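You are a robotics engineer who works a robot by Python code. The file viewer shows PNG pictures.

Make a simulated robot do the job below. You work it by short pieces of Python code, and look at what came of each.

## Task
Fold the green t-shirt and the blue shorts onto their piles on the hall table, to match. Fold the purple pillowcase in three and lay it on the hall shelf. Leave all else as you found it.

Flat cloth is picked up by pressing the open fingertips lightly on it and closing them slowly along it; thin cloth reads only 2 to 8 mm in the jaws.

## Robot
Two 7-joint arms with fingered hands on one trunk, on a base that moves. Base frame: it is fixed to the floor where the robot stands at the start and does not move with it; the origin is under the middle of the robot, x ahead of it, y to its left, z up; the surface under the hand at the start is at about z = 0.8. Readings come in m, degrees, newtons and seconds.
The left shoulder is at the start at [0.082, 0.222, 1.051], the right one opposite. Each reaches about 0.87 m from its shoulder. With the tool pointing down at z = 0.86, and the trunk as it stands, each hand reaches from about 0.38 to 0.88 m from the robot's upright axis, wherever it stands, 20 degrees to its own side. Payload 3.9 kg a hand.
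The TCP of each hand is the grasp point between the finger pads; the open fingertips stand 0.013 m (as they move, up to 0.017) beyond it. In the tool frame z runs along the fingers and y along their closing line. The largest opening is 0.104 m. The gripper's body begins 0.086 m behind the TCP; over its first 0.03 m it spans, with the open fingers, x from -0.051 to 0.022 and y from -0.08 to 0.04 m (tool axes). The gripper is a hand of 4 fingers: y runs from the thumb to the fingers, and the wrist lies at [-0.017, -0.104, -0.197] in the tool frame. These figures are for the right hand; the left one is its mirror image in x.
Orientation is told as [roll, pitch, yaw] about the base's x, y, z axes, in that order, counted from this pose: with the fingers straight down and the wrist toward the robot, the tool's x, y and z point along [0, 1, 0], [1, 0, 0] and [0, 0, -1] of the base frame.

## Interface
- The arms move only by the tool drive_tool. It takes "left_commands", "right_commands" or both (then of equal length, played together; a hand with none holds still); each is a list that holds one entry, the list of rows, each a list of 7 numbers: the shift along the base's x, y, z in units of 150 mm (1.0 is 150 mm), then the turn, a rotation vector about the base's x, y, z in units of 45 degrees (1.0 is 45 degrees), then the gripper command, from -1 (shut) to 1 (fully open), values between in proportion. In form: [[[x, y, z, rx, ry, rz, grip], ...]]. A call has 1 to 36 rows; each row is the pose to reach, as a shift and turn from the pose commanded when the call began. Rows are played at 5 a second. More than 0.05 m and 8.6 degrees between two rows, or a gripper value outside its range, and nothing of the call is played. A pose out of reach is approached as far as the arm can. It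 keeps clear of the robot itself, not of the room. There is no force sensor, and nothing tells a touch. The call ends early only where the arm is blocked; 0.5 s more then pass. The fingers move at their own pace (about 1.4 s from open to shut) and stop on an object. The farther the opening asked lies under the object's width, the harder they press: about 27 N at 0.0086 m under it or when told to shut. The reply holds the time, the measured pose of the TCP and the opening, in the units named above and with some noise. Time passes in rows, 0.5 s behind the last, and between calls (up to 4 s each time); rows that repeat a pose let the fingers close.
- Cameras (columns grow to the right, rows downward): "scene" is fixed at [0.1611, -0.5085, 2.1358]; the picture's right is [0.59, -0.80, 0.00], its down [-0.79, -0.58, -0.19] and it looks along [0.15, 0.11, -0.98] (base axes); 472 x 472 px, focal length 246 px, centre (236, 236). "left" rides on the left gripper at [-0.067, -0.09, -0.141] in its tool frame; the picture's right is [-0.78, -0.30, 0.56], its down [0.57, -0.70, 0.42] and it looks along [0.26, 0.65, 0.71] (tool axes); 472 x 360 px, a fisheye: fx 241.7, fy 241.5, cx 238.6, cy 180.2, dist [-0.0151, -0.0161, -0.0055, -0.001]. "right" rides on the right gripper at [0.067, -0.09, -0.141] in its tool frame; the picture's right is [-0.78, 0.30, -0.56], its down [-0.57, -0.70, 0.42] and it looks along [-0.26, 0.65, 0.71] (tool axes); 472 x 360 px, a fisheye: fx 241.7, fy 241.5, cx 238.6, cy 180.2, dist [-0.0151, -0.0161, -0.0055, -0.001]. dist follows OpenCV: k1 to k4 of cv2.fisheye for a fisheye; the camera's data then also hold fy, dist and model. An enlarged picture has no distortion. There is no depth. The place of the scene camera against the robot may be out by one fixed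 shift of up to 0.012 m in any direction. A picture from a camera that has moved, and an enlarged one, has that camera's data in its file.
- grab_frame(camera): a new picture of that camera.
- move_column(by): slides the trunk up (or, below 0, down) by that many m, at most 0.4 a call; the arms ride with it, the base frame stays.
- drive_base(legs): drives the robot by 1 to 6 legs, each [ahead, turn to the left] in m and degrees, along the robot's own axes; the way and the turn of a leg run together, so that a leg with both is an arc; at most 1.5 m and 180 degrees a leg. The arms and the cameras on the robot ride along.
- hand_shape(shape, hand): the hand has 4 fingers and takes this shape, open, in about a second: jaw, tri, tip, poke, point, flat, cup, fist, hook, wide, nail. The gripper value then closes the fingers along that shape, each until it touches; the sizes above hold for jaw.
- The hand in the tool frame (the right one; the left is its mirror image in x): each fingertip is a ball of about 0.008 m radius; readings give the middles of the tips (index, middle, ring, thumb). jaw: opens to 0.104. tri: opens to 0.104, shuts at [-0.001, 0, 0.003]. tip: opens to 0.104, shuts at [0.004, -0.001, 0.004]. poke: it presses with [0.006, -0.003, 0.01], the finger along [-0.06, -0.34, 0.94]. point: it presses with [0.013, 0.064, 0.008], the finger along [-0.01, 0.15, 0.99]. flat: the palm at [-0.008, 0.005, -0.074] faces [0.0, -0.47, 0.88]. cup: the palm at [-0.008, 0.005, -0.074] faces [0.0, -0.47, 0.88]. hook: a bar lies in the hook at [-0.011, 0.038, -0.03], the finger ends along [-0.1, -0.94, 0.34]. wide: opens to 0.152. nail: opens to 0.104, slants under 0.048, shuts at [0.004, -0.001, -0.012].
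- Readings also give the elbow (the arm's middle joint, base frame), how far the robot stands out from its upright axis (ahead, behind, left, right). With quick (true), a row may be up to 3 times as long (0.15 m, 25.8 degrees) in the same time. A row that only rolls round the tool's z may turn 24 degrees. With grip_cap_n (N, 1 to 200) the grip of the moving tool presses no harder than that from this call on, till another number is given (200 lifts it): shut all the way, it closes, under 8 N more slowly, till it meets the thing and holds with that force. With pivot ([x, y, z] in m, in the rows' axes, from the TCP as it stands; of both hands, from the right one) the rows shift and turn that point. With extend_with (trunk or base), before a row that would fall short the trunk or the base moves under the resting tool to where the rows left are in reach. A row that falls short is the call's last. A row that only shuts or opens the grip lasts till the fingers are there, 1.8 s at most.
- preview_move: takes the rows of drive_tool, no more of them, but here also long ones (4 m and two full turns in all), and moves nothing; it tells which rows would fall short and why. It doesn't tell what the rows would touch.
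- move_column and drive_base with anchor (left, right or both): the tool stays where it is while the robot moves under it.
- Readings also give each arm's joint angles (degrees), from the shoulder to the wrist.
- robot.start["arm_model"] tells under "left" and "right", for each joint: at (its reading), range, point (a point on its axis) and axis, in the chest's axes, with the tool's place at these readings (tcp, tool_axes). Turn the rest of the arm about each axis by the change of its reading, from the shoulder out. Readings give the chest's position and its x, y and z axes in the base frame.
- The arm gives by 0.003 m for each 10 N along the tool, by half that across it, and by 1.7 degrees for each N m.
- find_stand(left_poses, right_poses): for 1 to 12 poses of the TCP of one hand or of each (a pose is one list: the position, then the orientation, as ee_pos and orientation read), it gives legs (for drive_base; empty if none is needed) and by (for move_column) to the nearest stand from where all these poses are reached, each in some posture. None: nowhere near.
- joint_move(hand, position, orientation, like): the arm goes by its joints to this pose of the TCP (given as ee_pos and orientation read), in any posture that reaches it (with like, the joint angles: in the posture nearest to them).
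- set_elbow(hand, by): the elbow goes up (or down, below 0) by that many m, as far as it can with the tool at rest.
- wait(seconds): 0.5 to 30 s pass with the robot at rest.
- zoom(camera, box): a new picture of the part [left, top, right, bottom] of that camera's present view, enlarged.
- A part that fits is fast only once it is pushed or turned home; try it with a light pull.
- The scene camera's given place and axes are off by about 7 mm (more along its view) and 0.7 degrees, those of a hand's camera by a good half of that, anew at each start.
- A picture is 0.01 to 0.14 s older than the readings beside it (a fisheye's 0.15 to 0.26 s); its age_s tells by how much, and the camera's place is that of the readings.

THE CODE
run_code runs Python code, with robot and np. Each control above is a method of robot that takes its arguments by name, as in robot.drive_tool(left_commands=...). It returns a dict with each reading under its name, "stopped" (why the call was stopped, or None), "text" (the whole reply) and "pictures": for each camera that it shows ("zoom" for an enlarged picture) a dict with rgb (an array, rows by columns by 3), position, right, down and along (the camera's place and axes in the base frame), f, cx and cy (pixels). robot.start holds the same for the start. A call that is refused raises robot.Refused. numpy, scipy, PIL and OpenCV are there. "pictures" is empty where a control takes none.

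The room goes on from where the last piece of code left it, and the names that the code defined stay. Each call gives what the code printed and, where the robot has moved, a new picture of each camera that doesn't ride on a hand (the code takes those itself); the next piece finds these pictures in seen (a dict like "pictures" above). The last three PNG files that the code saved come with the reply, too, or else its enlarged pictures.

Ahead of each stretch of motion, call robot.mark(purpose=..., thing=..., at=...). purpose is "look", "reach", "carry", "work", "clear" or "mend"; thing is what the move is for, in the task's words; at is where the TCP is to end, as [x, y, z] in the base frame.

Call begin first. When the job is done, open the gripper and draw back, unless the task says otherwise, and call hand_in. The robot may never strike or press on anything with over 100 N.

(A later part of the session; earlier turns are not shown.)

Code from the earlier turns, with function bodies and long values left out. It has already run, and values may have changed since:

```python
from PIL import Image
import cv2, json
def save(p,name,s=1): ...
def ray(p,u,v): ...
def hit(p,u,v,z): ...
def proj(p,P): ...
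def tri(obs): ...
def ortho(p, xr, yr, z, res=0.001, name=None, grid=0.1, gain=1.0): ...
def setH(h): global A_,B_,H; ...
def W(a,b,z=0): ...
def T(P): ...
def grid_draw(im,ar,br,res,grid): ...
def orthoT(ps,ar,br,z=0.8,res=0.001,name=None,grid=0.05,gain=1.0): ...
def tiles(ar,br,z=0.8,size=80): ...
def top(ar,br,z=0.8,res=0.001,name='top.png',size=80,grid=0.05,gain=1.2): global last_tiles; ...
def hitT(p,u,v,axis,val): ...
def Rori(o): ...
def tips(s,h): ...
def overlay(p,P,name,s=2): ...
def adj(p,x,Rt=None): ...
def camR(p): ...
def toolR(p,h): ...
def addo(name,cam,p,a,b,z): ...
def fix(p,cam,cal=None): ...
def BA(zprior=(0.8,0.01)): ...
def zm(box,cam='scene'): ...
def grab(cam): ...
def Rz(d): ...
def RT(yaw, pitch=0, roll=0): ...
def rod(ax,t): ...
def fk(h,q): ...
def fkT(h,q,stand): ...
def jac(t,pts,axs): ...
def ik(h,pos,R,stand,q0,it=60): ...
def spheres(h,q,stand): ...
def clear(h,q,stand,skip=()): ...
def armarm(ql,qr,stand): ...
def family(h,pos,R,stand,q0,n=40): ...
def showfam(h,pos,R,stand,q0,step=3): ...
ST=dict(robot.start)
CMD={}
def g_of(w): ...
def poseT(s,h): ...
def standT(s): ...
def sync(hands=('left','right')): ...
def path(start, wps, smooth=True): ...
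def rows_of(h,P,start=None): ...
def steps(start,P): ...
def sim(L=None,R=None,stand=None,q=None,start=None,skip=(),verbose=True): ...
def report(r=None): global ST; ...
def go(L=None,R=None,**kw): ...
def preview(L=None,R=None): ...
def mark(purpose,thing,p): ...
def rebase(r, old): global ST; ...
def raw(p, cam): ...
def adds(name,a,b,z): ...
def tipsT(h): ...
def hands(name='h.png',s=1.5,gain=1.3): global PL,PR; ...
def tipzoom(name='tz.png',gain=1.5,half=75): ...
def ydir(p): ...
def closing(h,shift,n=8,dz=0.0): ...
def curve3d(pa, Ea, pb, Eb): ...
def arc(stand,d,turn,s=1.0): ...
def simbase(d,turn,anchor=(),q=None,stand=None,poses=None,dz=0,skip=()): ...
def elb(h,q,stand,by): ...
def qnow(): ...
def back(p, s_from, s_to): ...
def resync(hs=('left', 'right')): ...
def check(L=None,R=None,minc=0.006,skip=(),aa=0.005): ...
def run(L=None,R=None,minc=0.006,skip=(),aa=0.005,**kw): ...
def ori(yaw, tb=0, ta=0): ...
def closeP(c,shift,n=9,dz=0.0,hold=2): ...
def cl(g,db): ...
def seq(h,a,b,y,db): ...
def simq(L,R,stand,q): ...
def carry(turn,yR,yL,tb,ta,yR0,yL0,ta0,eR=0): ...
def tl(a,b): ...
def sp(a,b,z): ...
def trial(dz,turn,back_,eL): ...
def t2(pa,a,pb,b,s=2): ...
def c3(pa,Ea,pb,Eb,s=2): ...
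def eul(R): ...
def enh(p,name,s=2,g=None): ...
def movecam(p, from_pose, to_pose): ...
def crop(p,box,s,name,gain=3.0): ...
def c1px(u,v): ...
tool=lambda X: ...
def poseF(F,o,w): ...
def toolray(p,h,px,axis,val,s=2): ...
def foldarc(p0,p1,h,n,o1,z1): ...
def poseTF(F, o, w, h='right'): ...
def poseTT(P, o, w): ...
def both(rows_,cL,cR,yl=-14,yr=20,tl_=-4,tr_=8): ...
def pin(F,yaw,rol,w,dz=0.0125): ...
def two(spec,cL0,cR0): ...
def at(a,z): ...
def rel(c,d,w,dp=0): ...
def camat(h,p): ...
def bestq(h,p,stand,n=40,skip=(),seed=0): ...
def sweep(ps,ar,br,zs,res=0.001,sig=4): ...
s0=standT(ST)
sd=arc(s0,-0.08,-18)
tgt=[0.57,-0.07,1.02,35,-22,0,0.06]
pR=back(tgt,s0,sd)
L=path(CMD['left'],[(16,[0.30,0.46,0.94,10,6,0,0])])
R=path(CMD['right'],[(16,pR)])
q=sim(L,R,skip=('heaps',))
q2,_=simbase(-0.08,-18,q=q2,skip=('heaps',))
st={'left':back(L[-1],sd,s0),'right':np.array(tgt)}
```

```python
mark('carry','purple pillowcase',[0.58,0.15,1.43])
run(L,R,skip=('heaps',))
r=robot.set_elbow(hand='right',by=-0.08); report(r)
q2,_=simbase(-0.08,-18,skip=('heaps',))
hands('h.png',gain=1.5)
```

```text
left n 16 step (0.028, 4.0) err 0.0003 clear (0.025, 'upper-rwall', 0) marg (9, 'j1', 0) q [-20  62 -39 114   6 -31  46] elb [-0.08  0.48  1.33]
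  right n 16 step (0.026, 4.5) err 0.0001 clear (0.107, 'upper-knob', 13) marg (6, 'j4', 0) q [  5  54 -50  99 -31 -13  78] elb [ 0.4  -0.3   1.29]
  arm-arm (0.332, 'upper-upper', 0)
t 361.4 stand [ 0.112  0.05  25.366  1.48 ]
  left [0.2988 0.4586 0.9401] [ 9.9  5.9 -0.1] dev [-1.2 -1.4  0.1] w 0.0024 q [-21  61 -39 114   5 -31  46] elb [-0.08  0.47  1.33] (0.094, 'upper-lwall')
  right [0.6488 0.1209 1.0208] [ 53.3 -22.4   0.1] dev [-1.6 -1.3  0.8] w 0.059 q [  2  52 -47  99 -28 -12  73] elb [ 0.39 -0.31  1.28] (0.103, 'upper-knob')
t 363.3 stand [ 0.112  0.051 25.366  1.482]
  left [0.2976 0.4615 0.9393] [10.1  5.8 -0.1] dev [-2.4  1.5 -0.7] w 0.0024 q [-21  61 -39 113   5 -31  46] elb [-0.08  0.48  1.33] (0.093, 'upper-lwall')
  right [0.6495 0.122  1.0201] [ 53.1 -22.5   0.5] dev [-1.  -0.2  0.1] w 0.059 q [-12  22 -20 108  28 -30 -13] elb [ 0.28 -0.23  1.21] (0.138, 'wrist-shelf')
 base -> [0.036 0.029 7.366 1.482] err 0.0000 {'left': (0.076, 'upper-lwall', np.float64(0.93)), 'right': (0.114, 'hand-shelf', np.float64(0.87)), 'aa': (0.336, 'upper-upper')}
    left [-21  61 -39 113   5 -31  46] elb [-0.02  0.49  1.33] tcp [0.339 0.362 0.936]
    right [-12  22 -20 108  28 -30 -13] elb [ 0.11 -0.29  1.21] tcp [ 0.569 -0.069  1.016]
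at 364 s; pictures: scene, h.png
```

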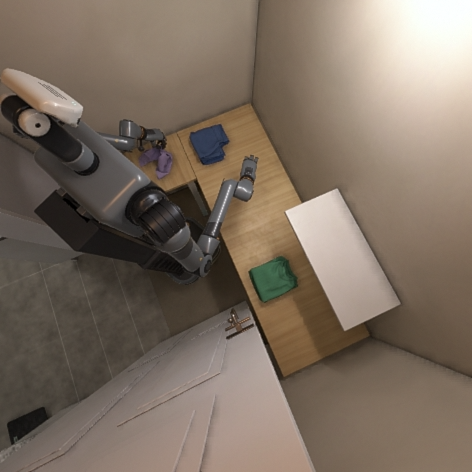

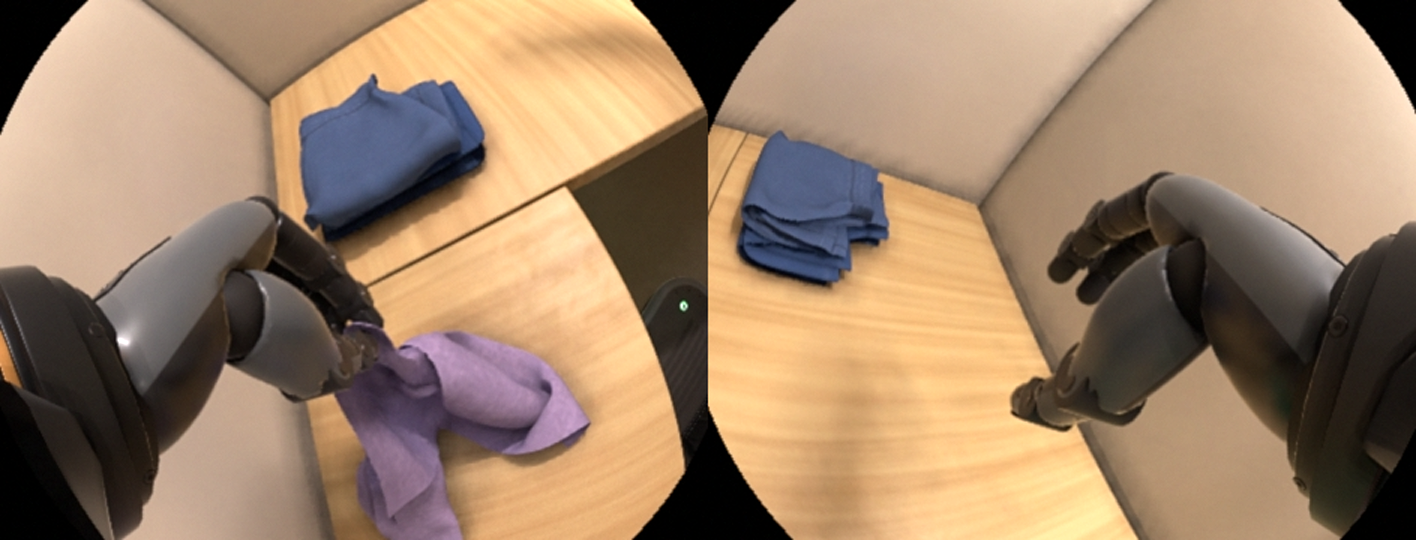

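```python
old=standT(ST); r=robot.drive_base(legs=[[-0.08,-18]]); rebase(r,old)
L2=path(CMD['left'],[(8,[0.49,0.20,1.08,-25,2,0,0]),(7,[0.58,0.15,1.28,-52,-4,-4,0]),(7,[0.58,0.15,1.42,-80,-8,-8,0])])
run(L2,None,skip=('heaps',))
hands('h.png',gain=1.5)
```

```text
t 365.4 stand [0.035 0.026 7.077 1.48 ]
  left [0.3399 0.3574 0.9415] [-9.1  5.6  0.2] dev [-1.8  1.7  2.5] w 0.0024 q [-21  61 -39 113   5 -31  45] elb [-0.01  0.49  1.32] (0.078, 'upper-lwall')
  right [ 0.5675 -0.073   1.021 ] [ 34.9 -22.5   0.3] dev [-0.9  2.   2. ] w 0.059 q [-12  22 -20 108  27 -30 -13] elb [ 0.11 -0.29  1.21] (0.114, 'hand-shelf')
  left n 22 step (0.043, 5.5) err 0.0003 clear (0.075, 'upper-lwall', 2) marg (21, 'j4', 5) q [ 64  46 -29  94 109 -88 -26] elb [0.32 0.43 1.44]
  arm-arm (0.207, 'fing-fing', 8)
t 370.9 stand [0.036 0.027 7.028 1.482]
  left [0.5803 0.1503 1.423 ] [-80.7  -8.6  -7.8] dev [0.3 0.3 3. ] w 0.0024 q [ 63  46 -28  94 108 -89 -27] elb [0.32 0.43 1.44] (0.134, 'upper-lwall')
  right [ 0.5686 -0.0731  1.0231] [ 34.8 -22.4   0.6] dev [0.2 1.9 4.1] w 0.059 q [-12  22 -20 109  27 -30 -13] elb [ 0.1  -0.29  1.21] (0.112, 'hand-shelf')
at 372 s; pictures: scene, h.png
```

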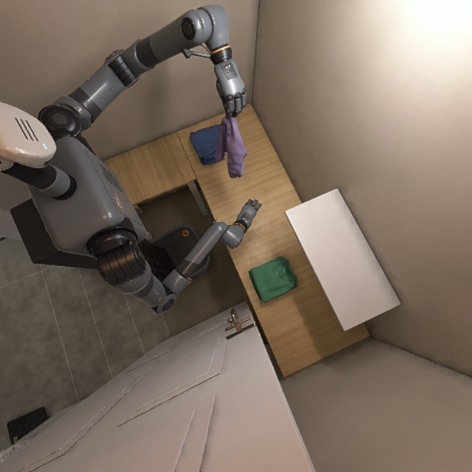

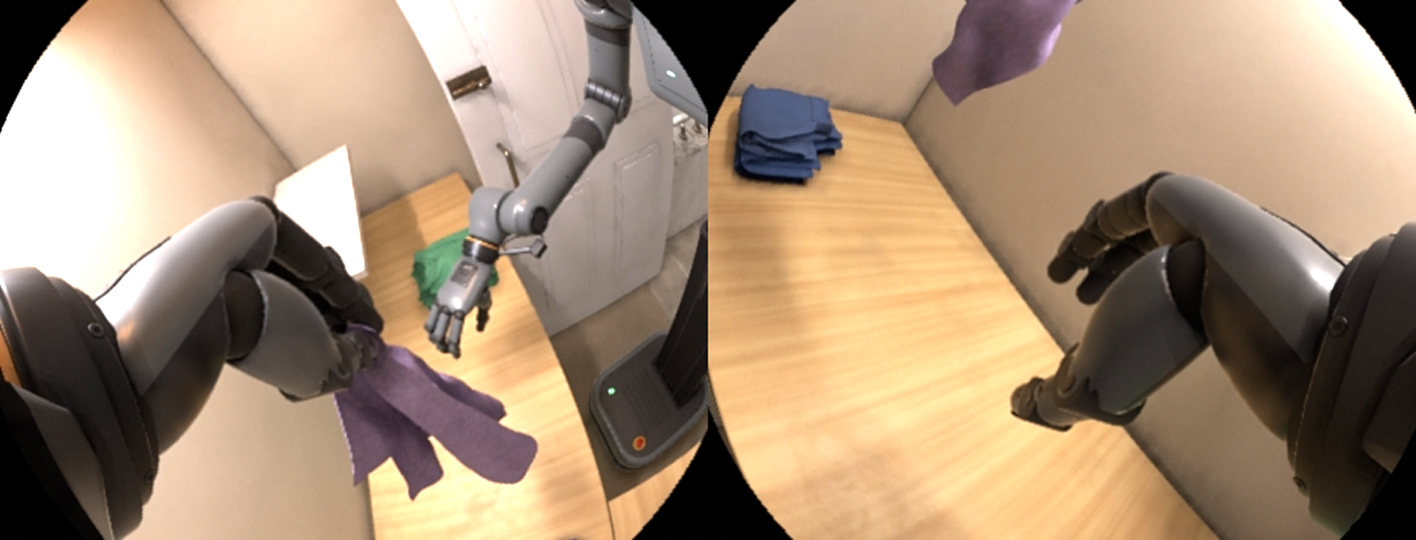

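```python
pE=zm([205,190,375,360],'left'); save({'rgb':np.clip(pE['rgb']*1.9,0,255)},'z1.png',2)
pS=zm([195,105,275,185],'scene'); save({'rgb':np.clip(pS['rgb']*1.7,0,255)},'z3.png',2)
pF=zm([140,0,255,85],'right'); save({'rgb':np.clip(pF['rgb']*1.7,0,255)},'z2.png',2)
```

```text
at 373 s; pictures: z1.png, z3.png, z2.png
```

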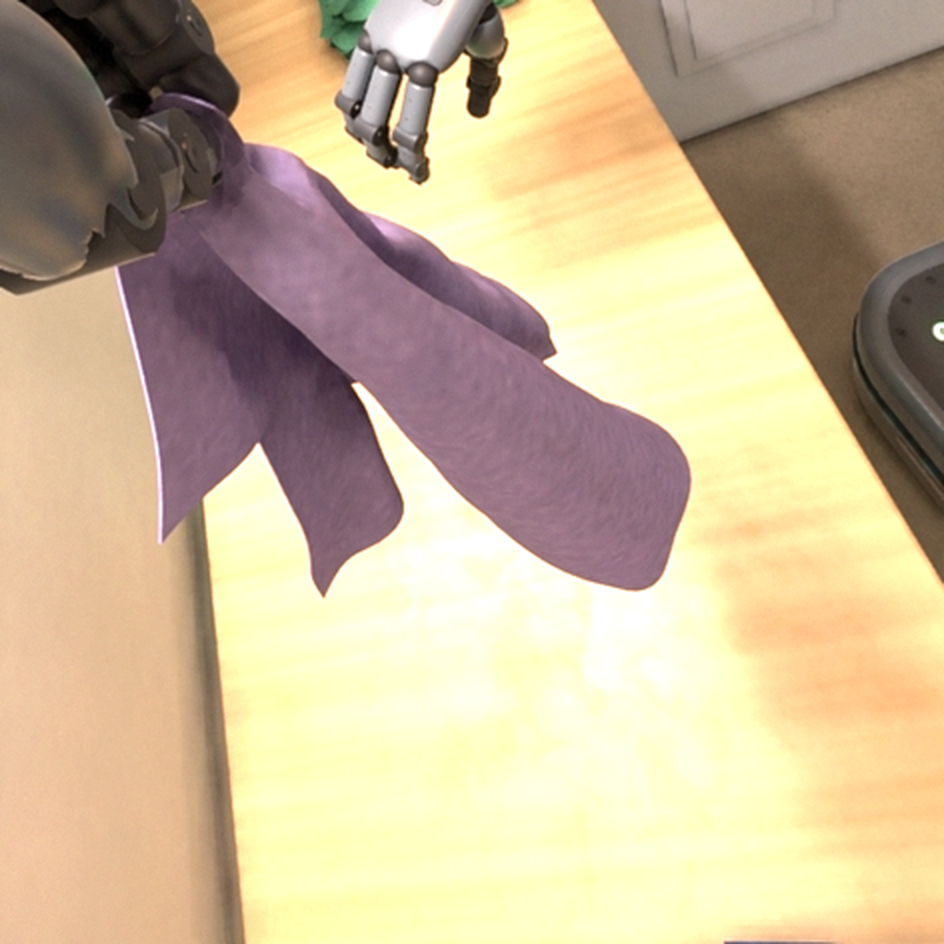

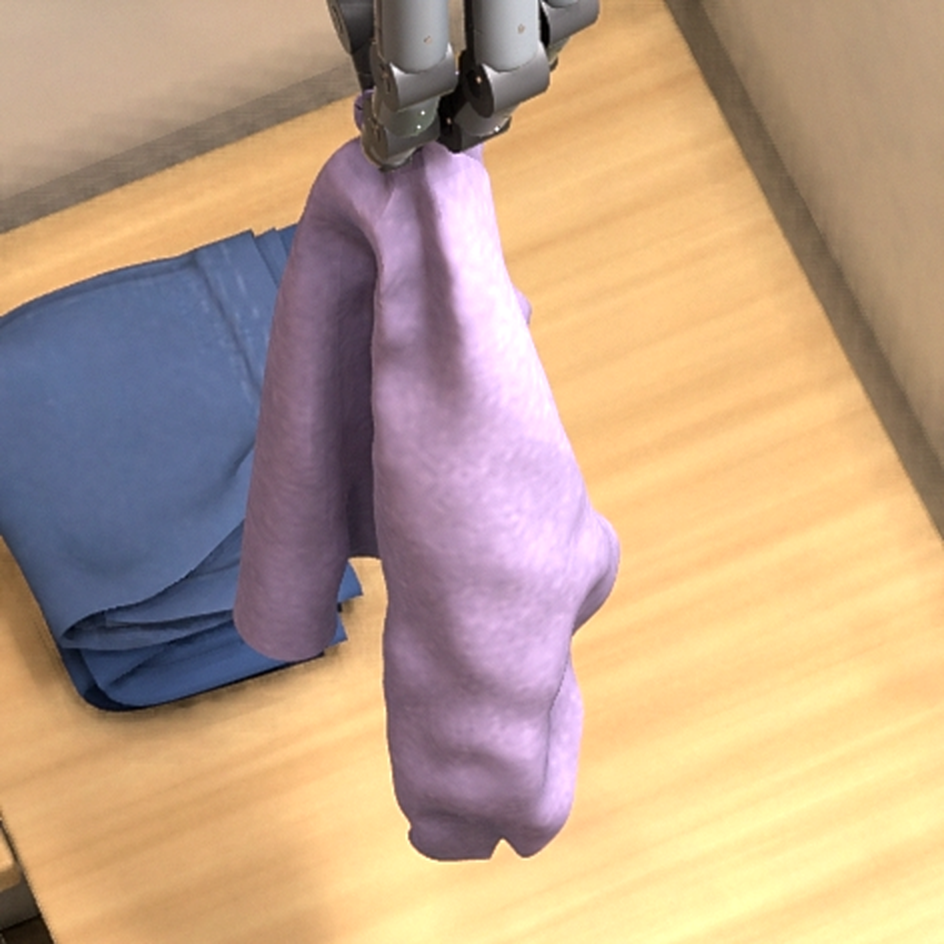

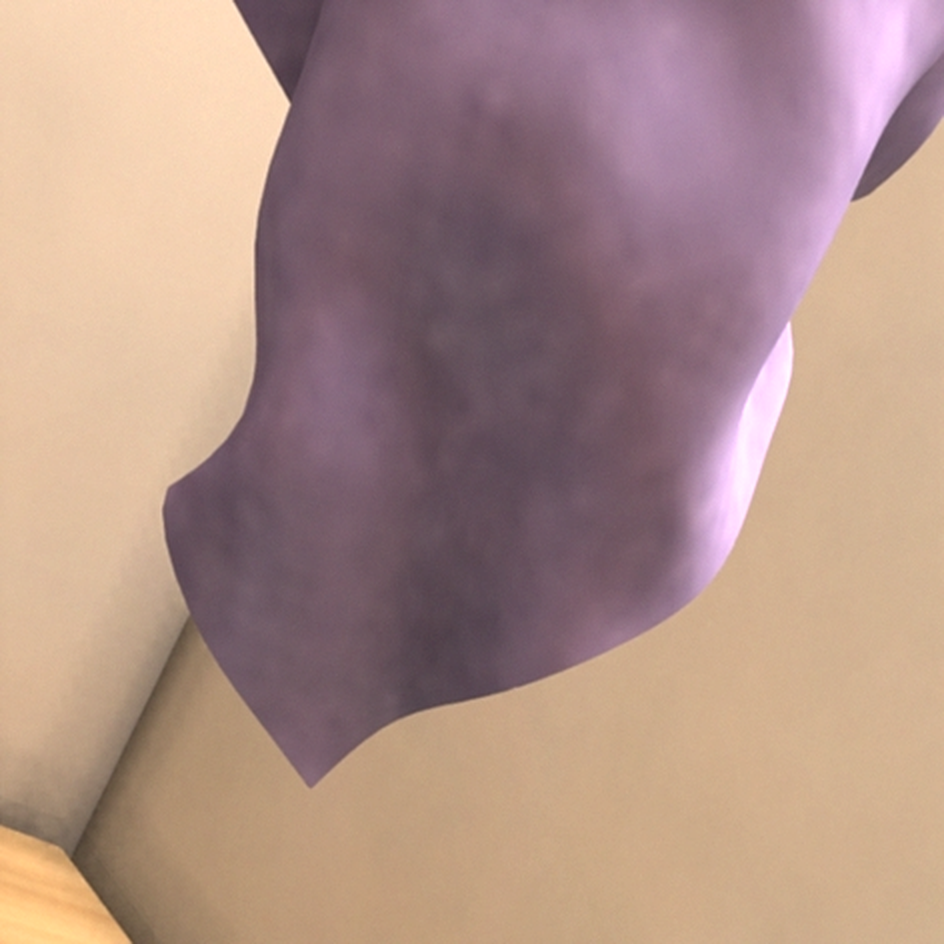

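```python
import inspect
s=grab('scene'); save(s,'s.png',2)
hands('h.png',1.2)
```

```text
at 373 s; pictures: s.png, h.png
```

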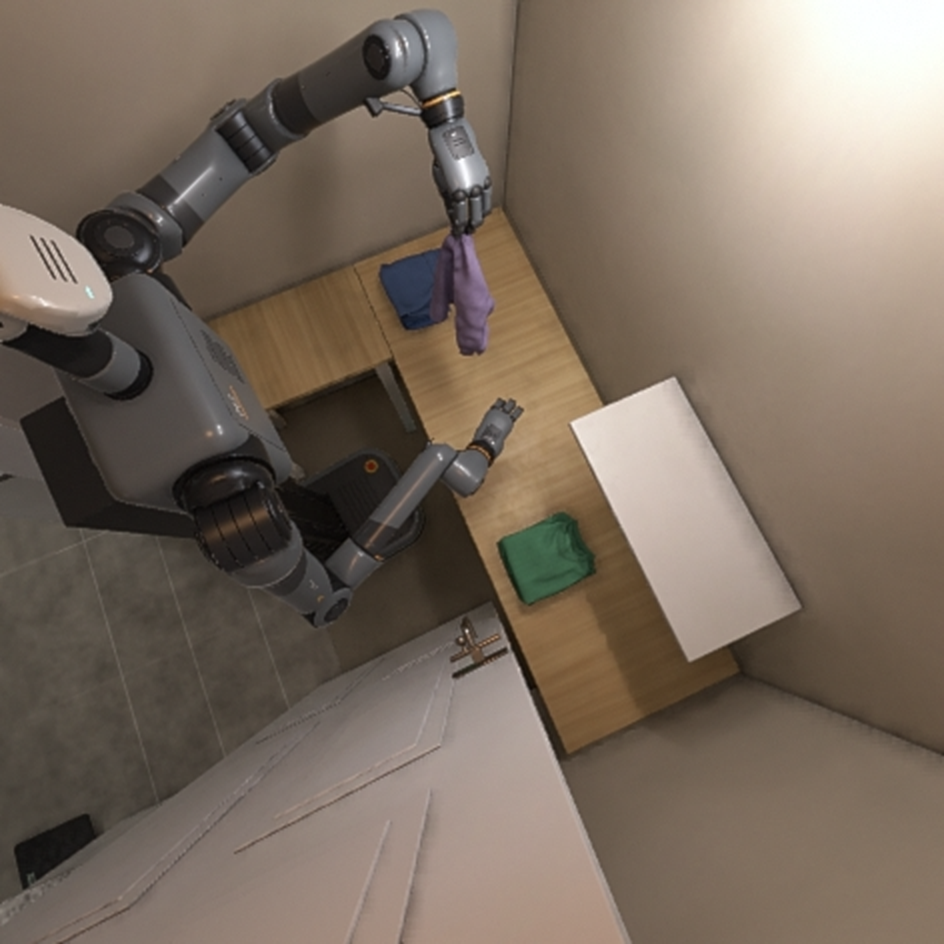

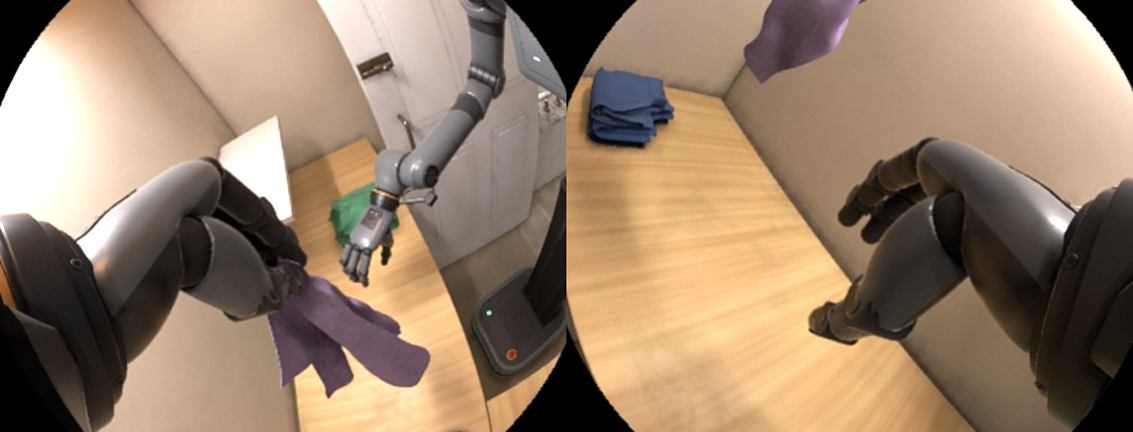

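```python
def sv(p,name,s=2,g=1.5):
    im=np.clip(np.asarray(p['rgb']).astype(float)*g,0,255).astype(np.uint8)
    Image.fromarray(cv2.resize(im,None,fx=s,fy=s,interpolation=cv2.INTER_CUBIC)).save(name)
sv(pE,'e.png'); sv(pS,'s.png'); sv(pF,'f.png')
for p in (pE,pS,pF): print(np.round(T(p['position']),3),p['rgb'].shape,p['f'])
```

```text
[0.514 0.256 1.562] (472, 472, 3) 423.9
[ 0.39  -0.356  2.131] (472, 472, 3) 1451.5
[ 0.421 -0.102  1.117] (472, 472, 3) 719.9
at 373 s; pictures: e.png, s.png, f.png
```

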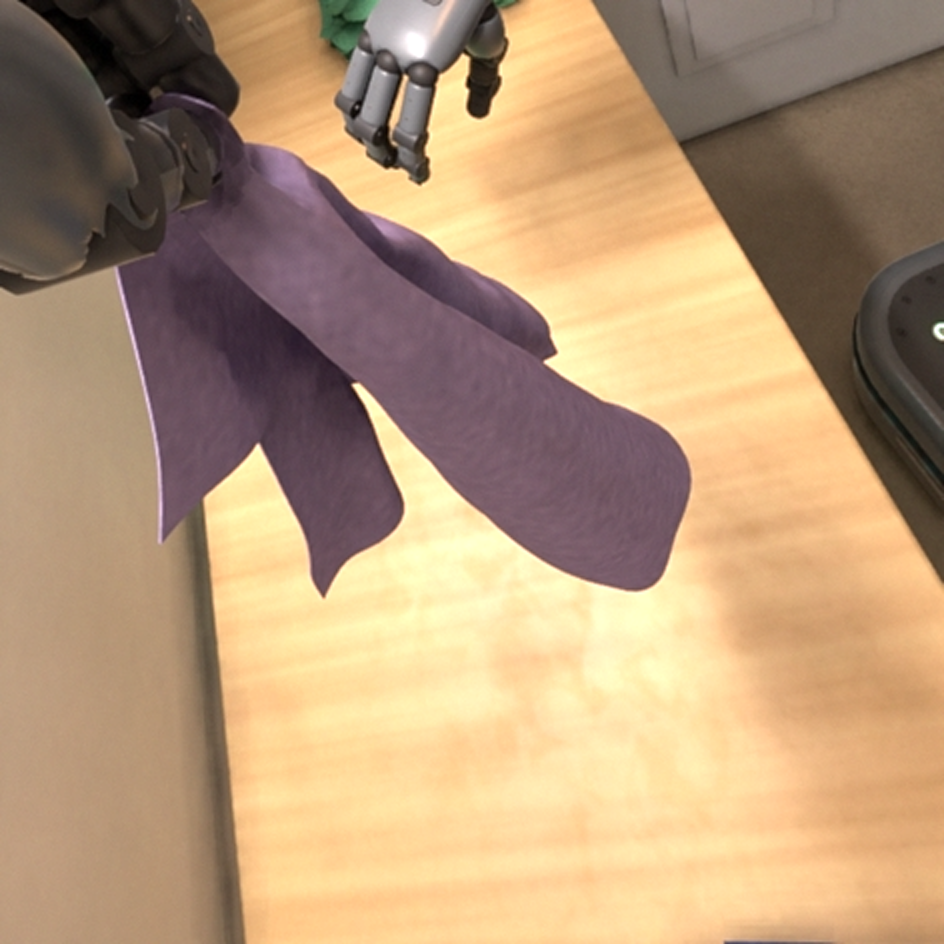

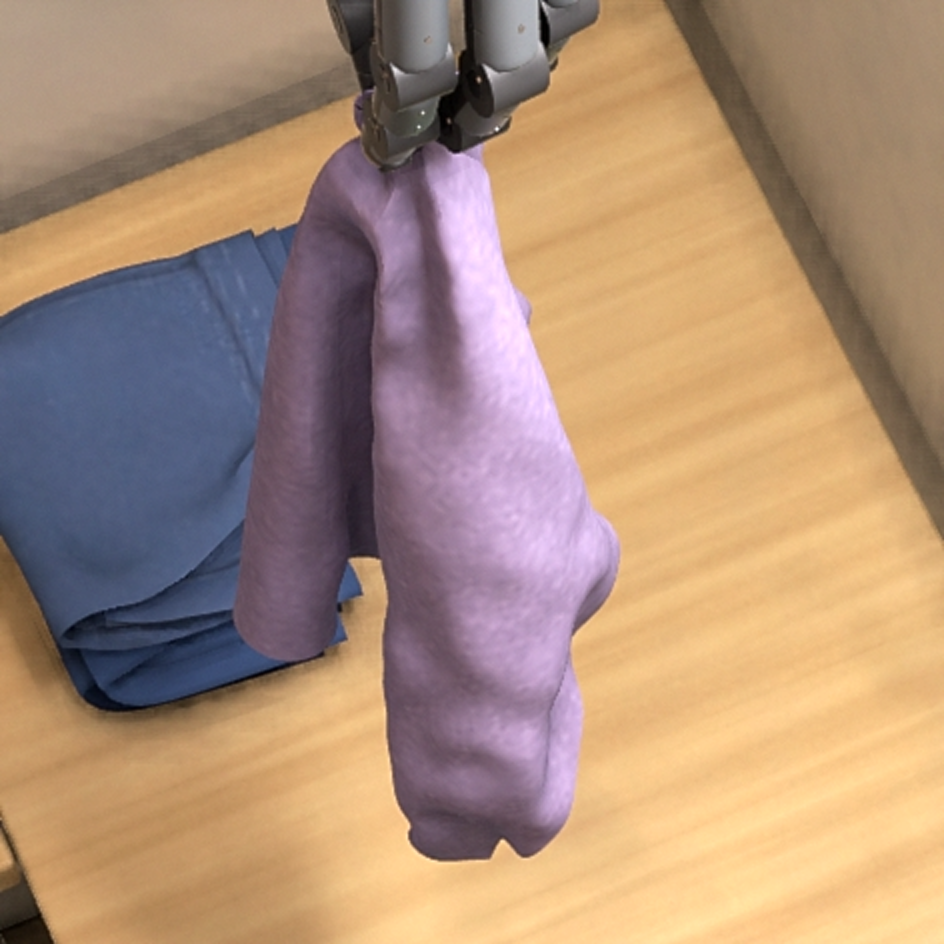

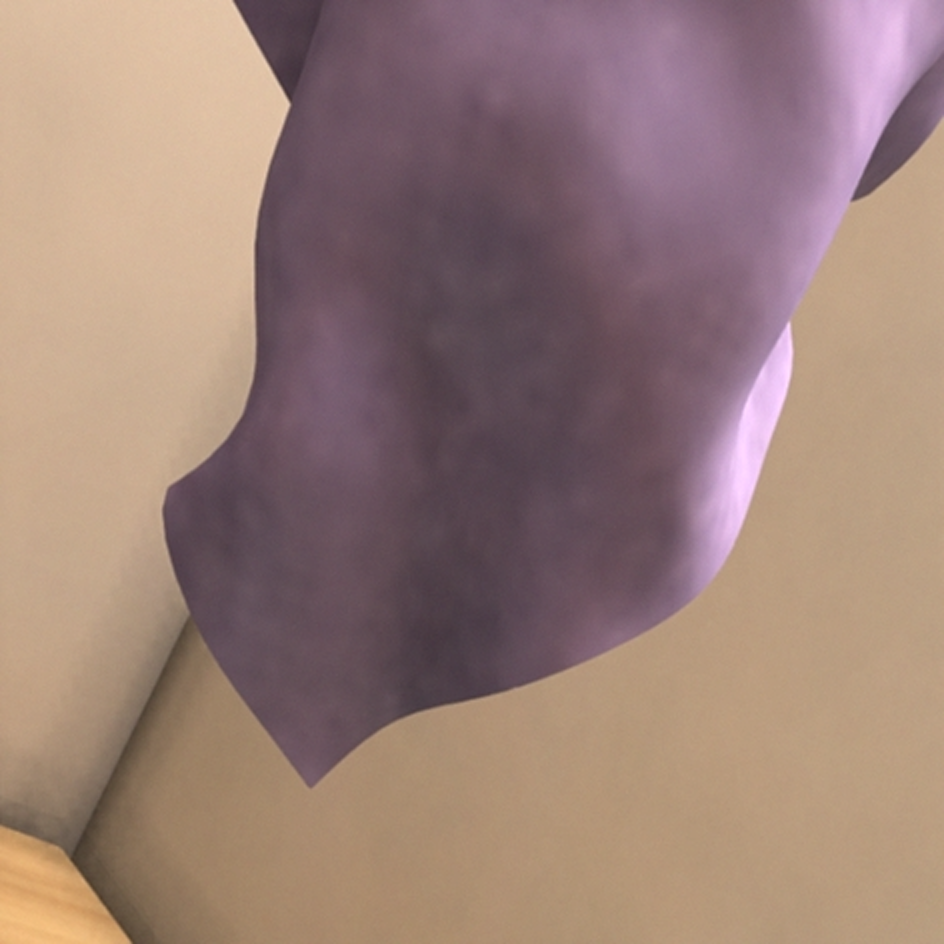

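```python
def epi(pa,pts,pb,name,g=1.5,s=2,rng=(0.05,0.7)):
    im=np.clip(np.asarray(pb['rgb']).astype(float)*g,0,255).astype(np.uint8); im=cv2.resize(im,None,fx=s,fy=s,interpolation=cv2.INTER_CUBIC).copy()
    cols=[(255,0,0),(0,255,0),(0,0,255),(255,255,0),(0,255,255),(255,0,255)]
    for k,(u,v) in enumerate(pts):
        o,d=ray(pa,u/s,v/s)
        for t in np.arange(rng[0],rng[1],0.005):
            P=o+d*t/np.linalg.norm(d); x,y=proj(pb,P); 
            if -1e3<x<1e3:
                cv2.circle(im,(int(x*s),int(y*s)),1,cols[k],-1)
                if abs(t*20-round(t*20))<1e-6: cv2.putText(im,'%.2f'%T(P)[2],(int(x*s)+3,int(y*s)),0,0.45,cols[k],1)
    Image.fromarray(im).save(name)
pts=[(162,542),(323,597),(650,585),(555,353),(688,470),(402,510)]
epi(pE,pts,pS,'s.png'); epi(pE,pts,pF,'f.png')
print(t2(pE,(323,597),pF,(312,787)),t2(pE,(162,542),pS,(525,305)),t2(pE,(555,353),pF,(168,490)))
```

```text
(array([0.691, 0.185, 1.025]), 0.025) (array([0.65 , 0.183, 1.272]), 0.0219) (array([0.549, 0.101, 1.076]), 0.001)
at 373 s; pictures: s.png, f.png
```

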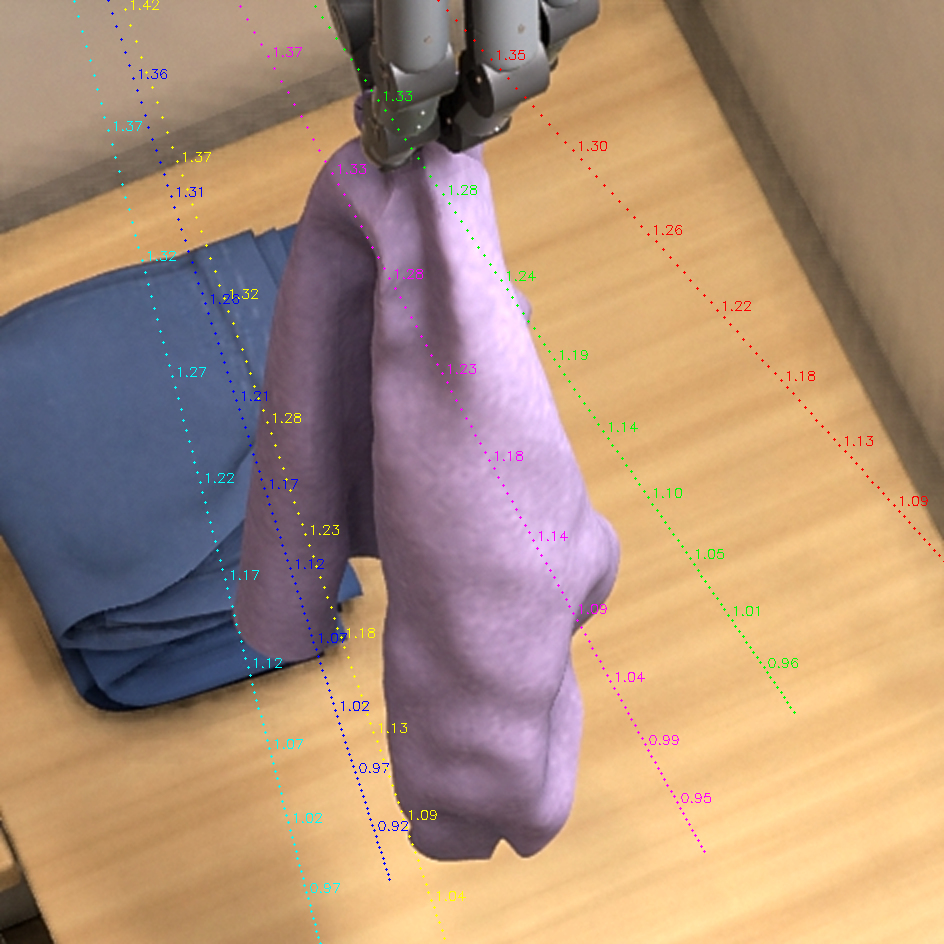

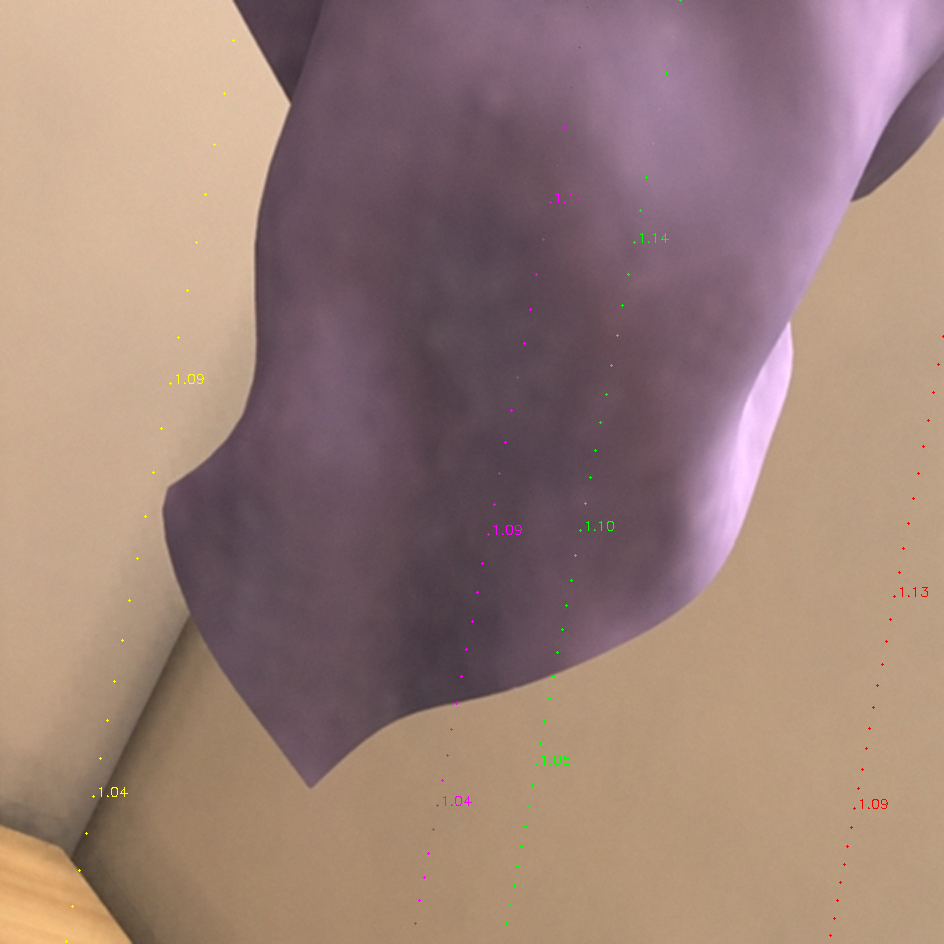

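```python
hands('h.png',1.5,1.4)
z1=zm([200,200,300,300],'left'); sv(z1,'e.png',2,2.4)
z2=zm([215,245,315,345],'left'); sv(z2,'f.png',2,2.4)
print(tipsT('left'))
```

```text
[[0.5737 0.1389 1.4218]
 [0.5922 0.1437 1.4198]
 [0.6105 0.1516 1.4196]
 [0.581  0.1519 1.4228]]
at 373 s; pictures: h.png, e.png, f.png
```

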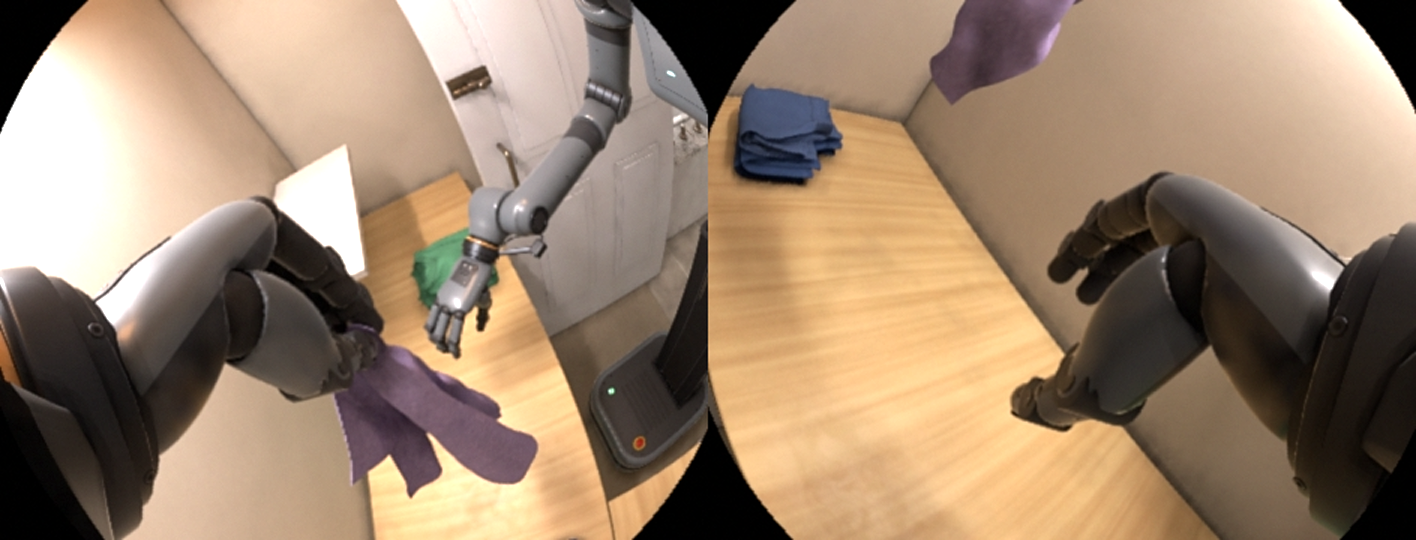

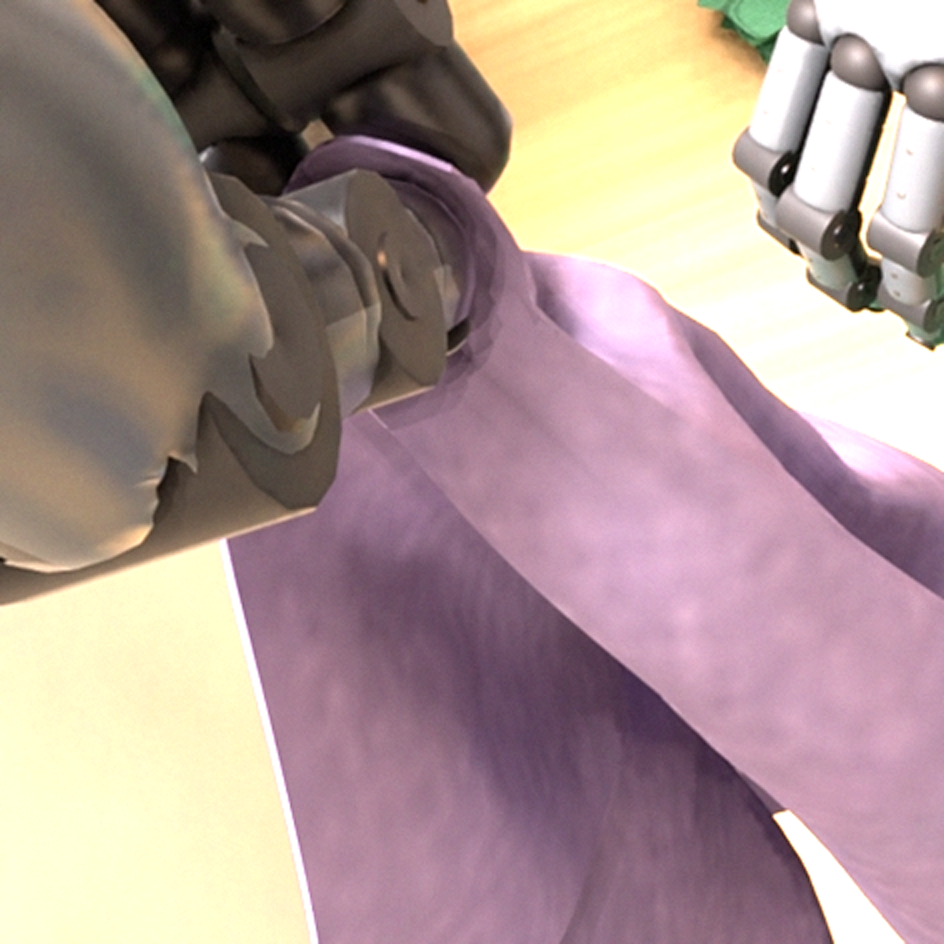

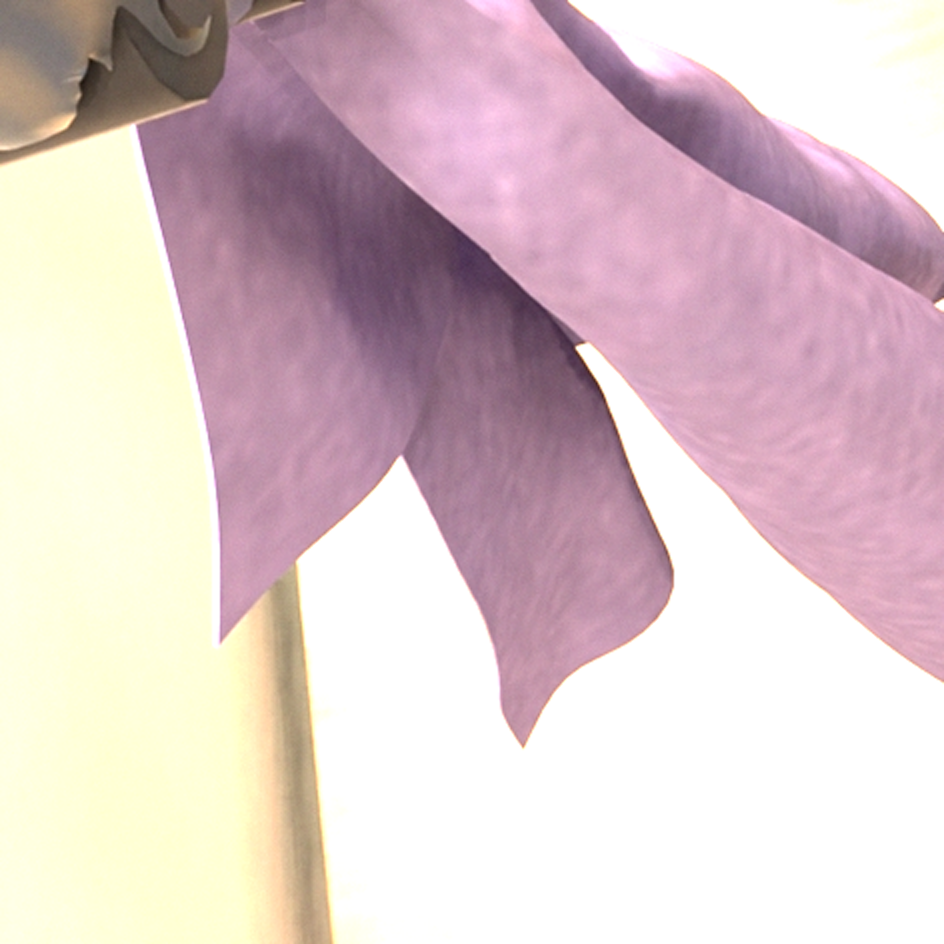

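```python
names=[k for k,v in globals().items() if isinstance(v,dict) and 'rgb' in v]
ims=[]
for k in names:
    p=globals()[k]; im=np.asarray(p['rgb']).astype(np.uint8)
    hsv=cv2.cvtColor(im,cv2.COLOR_RGB2HSV); m=((hsv[...,0]>135)&(hsv[...,0]<170)&(hsv[...,1]>40)).mean()
    if m>0.004:
        t=cv2.resize(im,(300,300)); t=np.clip(t*1.3,0,255).astype(np.uint8).copy(); cv2.putText(t,k,(5,20),0,0.7,(255,255,0),2); ims.append(t)
print(names,len(ims))
while len(ims)%5: ims.append(np.zeros((300,300,3),np.uint8))
Image.fromarray(np.vstack([np.hstack(ims[i:i+5]) for i in range(0,len(ims),5)])).save('m.png')
```

```text
['p', 'c', 'S0', 'L0', 'R0', 'Z0', 'Zg', 'Zb', 'Zc', 'SCN', 'Zf', 'Zh', 'Zd', 'Zs', 'Zl', 'zh', 'zs', 'zd', 'l2', 'r2', 'PL', 'PR', 'ZL', 'z2', 'PLs', 'PRs', 'PLa', 'PRa', 's', 'l0', 'ZS', 'ZS2', 'ZR', 'ZS3', 'ZL2', 'ZL3', 'pz', 'pr', 'pA', 'pB', 'pS', 'pzm', 'pA2', 'ZL2m', 'pC', 'pD', 'pC2', 'pE', 'pF', 'pG', 'pG2', 'pF2', 'pE2', 'pH', 'pH2', 'pH3', 'pJ', 'pK', 'pJ2', 'pK2', 'pJ3', 'pK3', 'pJ4', 'z1'] 24
at 373 s; pictures: m.png
```

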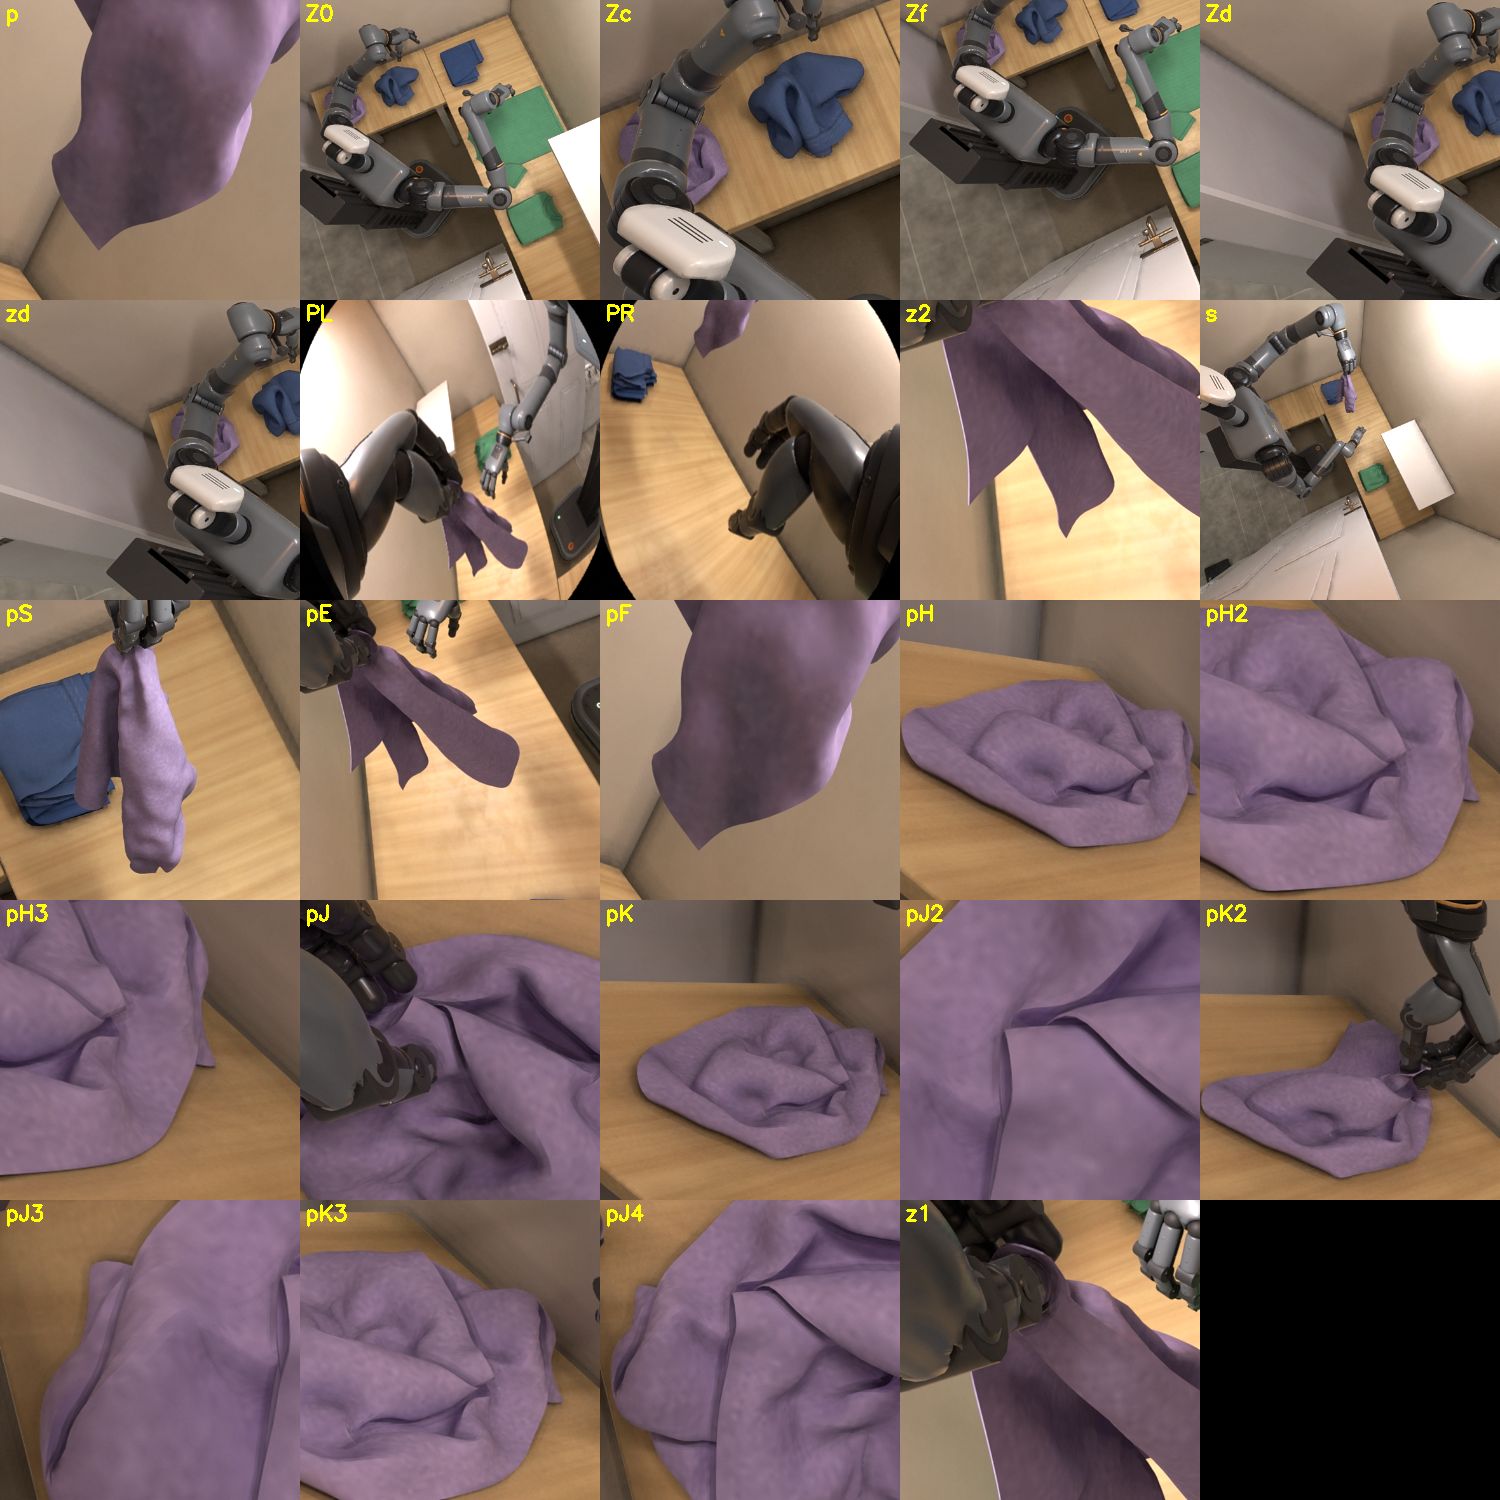

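```python
def epi(pa,pts,pb,name,g=1.5,s=2,rng=(0.05,0.7),ax=2):
    im=np.clip(np.asarray(pb['rgb']).astype(float)*g,0,255).astype(np.uint8); im=cv2.resize(im,None,fx=s,fy=s,interpolation=cv2.INTER_CUBIC).copy()
    cols=[(255,0,0),(0,255,0),(0,0,255),(255,255,0),(0,255,255),(255,0,255)]
    for k,(u,v) in enumerate(pts):
        o,d=ray(pa,u/s,v/s)
        for i,t in enumerate(np.arange(rng[0],rng[1],0.005)):
            P=o+d*t/np.linalg.norm(d); x,y=proj(pb,P); 
            if -1e3<x<1e3:
                cv2.circle(im,(int(x*s),int(y*s)),1,cols[k],-1)
                if i%6==0: cv2.putText(im,'%.3f'%T(P)[ax],(int(x*s)+3,int(y*s)),0,0.45,cols[k],1)
    Image.fromarray(im).save(name)
pts=[(312,787),(168,490),(700,595),(790,340)]
epi(pF,pts,pS,'s.png',ax=1); epi(pF,pts,pE,'f.png',ax=1)
for b in (0.1,0.12,0.14,0.16): print(hitT(pF,156,393.5,1,b))
```

```text
[0.59  0.1   1.049]
[0.606 0.12  1.042]
[0.623 0.14  1.036]
[0.64  0.16  1.029]
at 373 s; pictures: s.png, f.png
```

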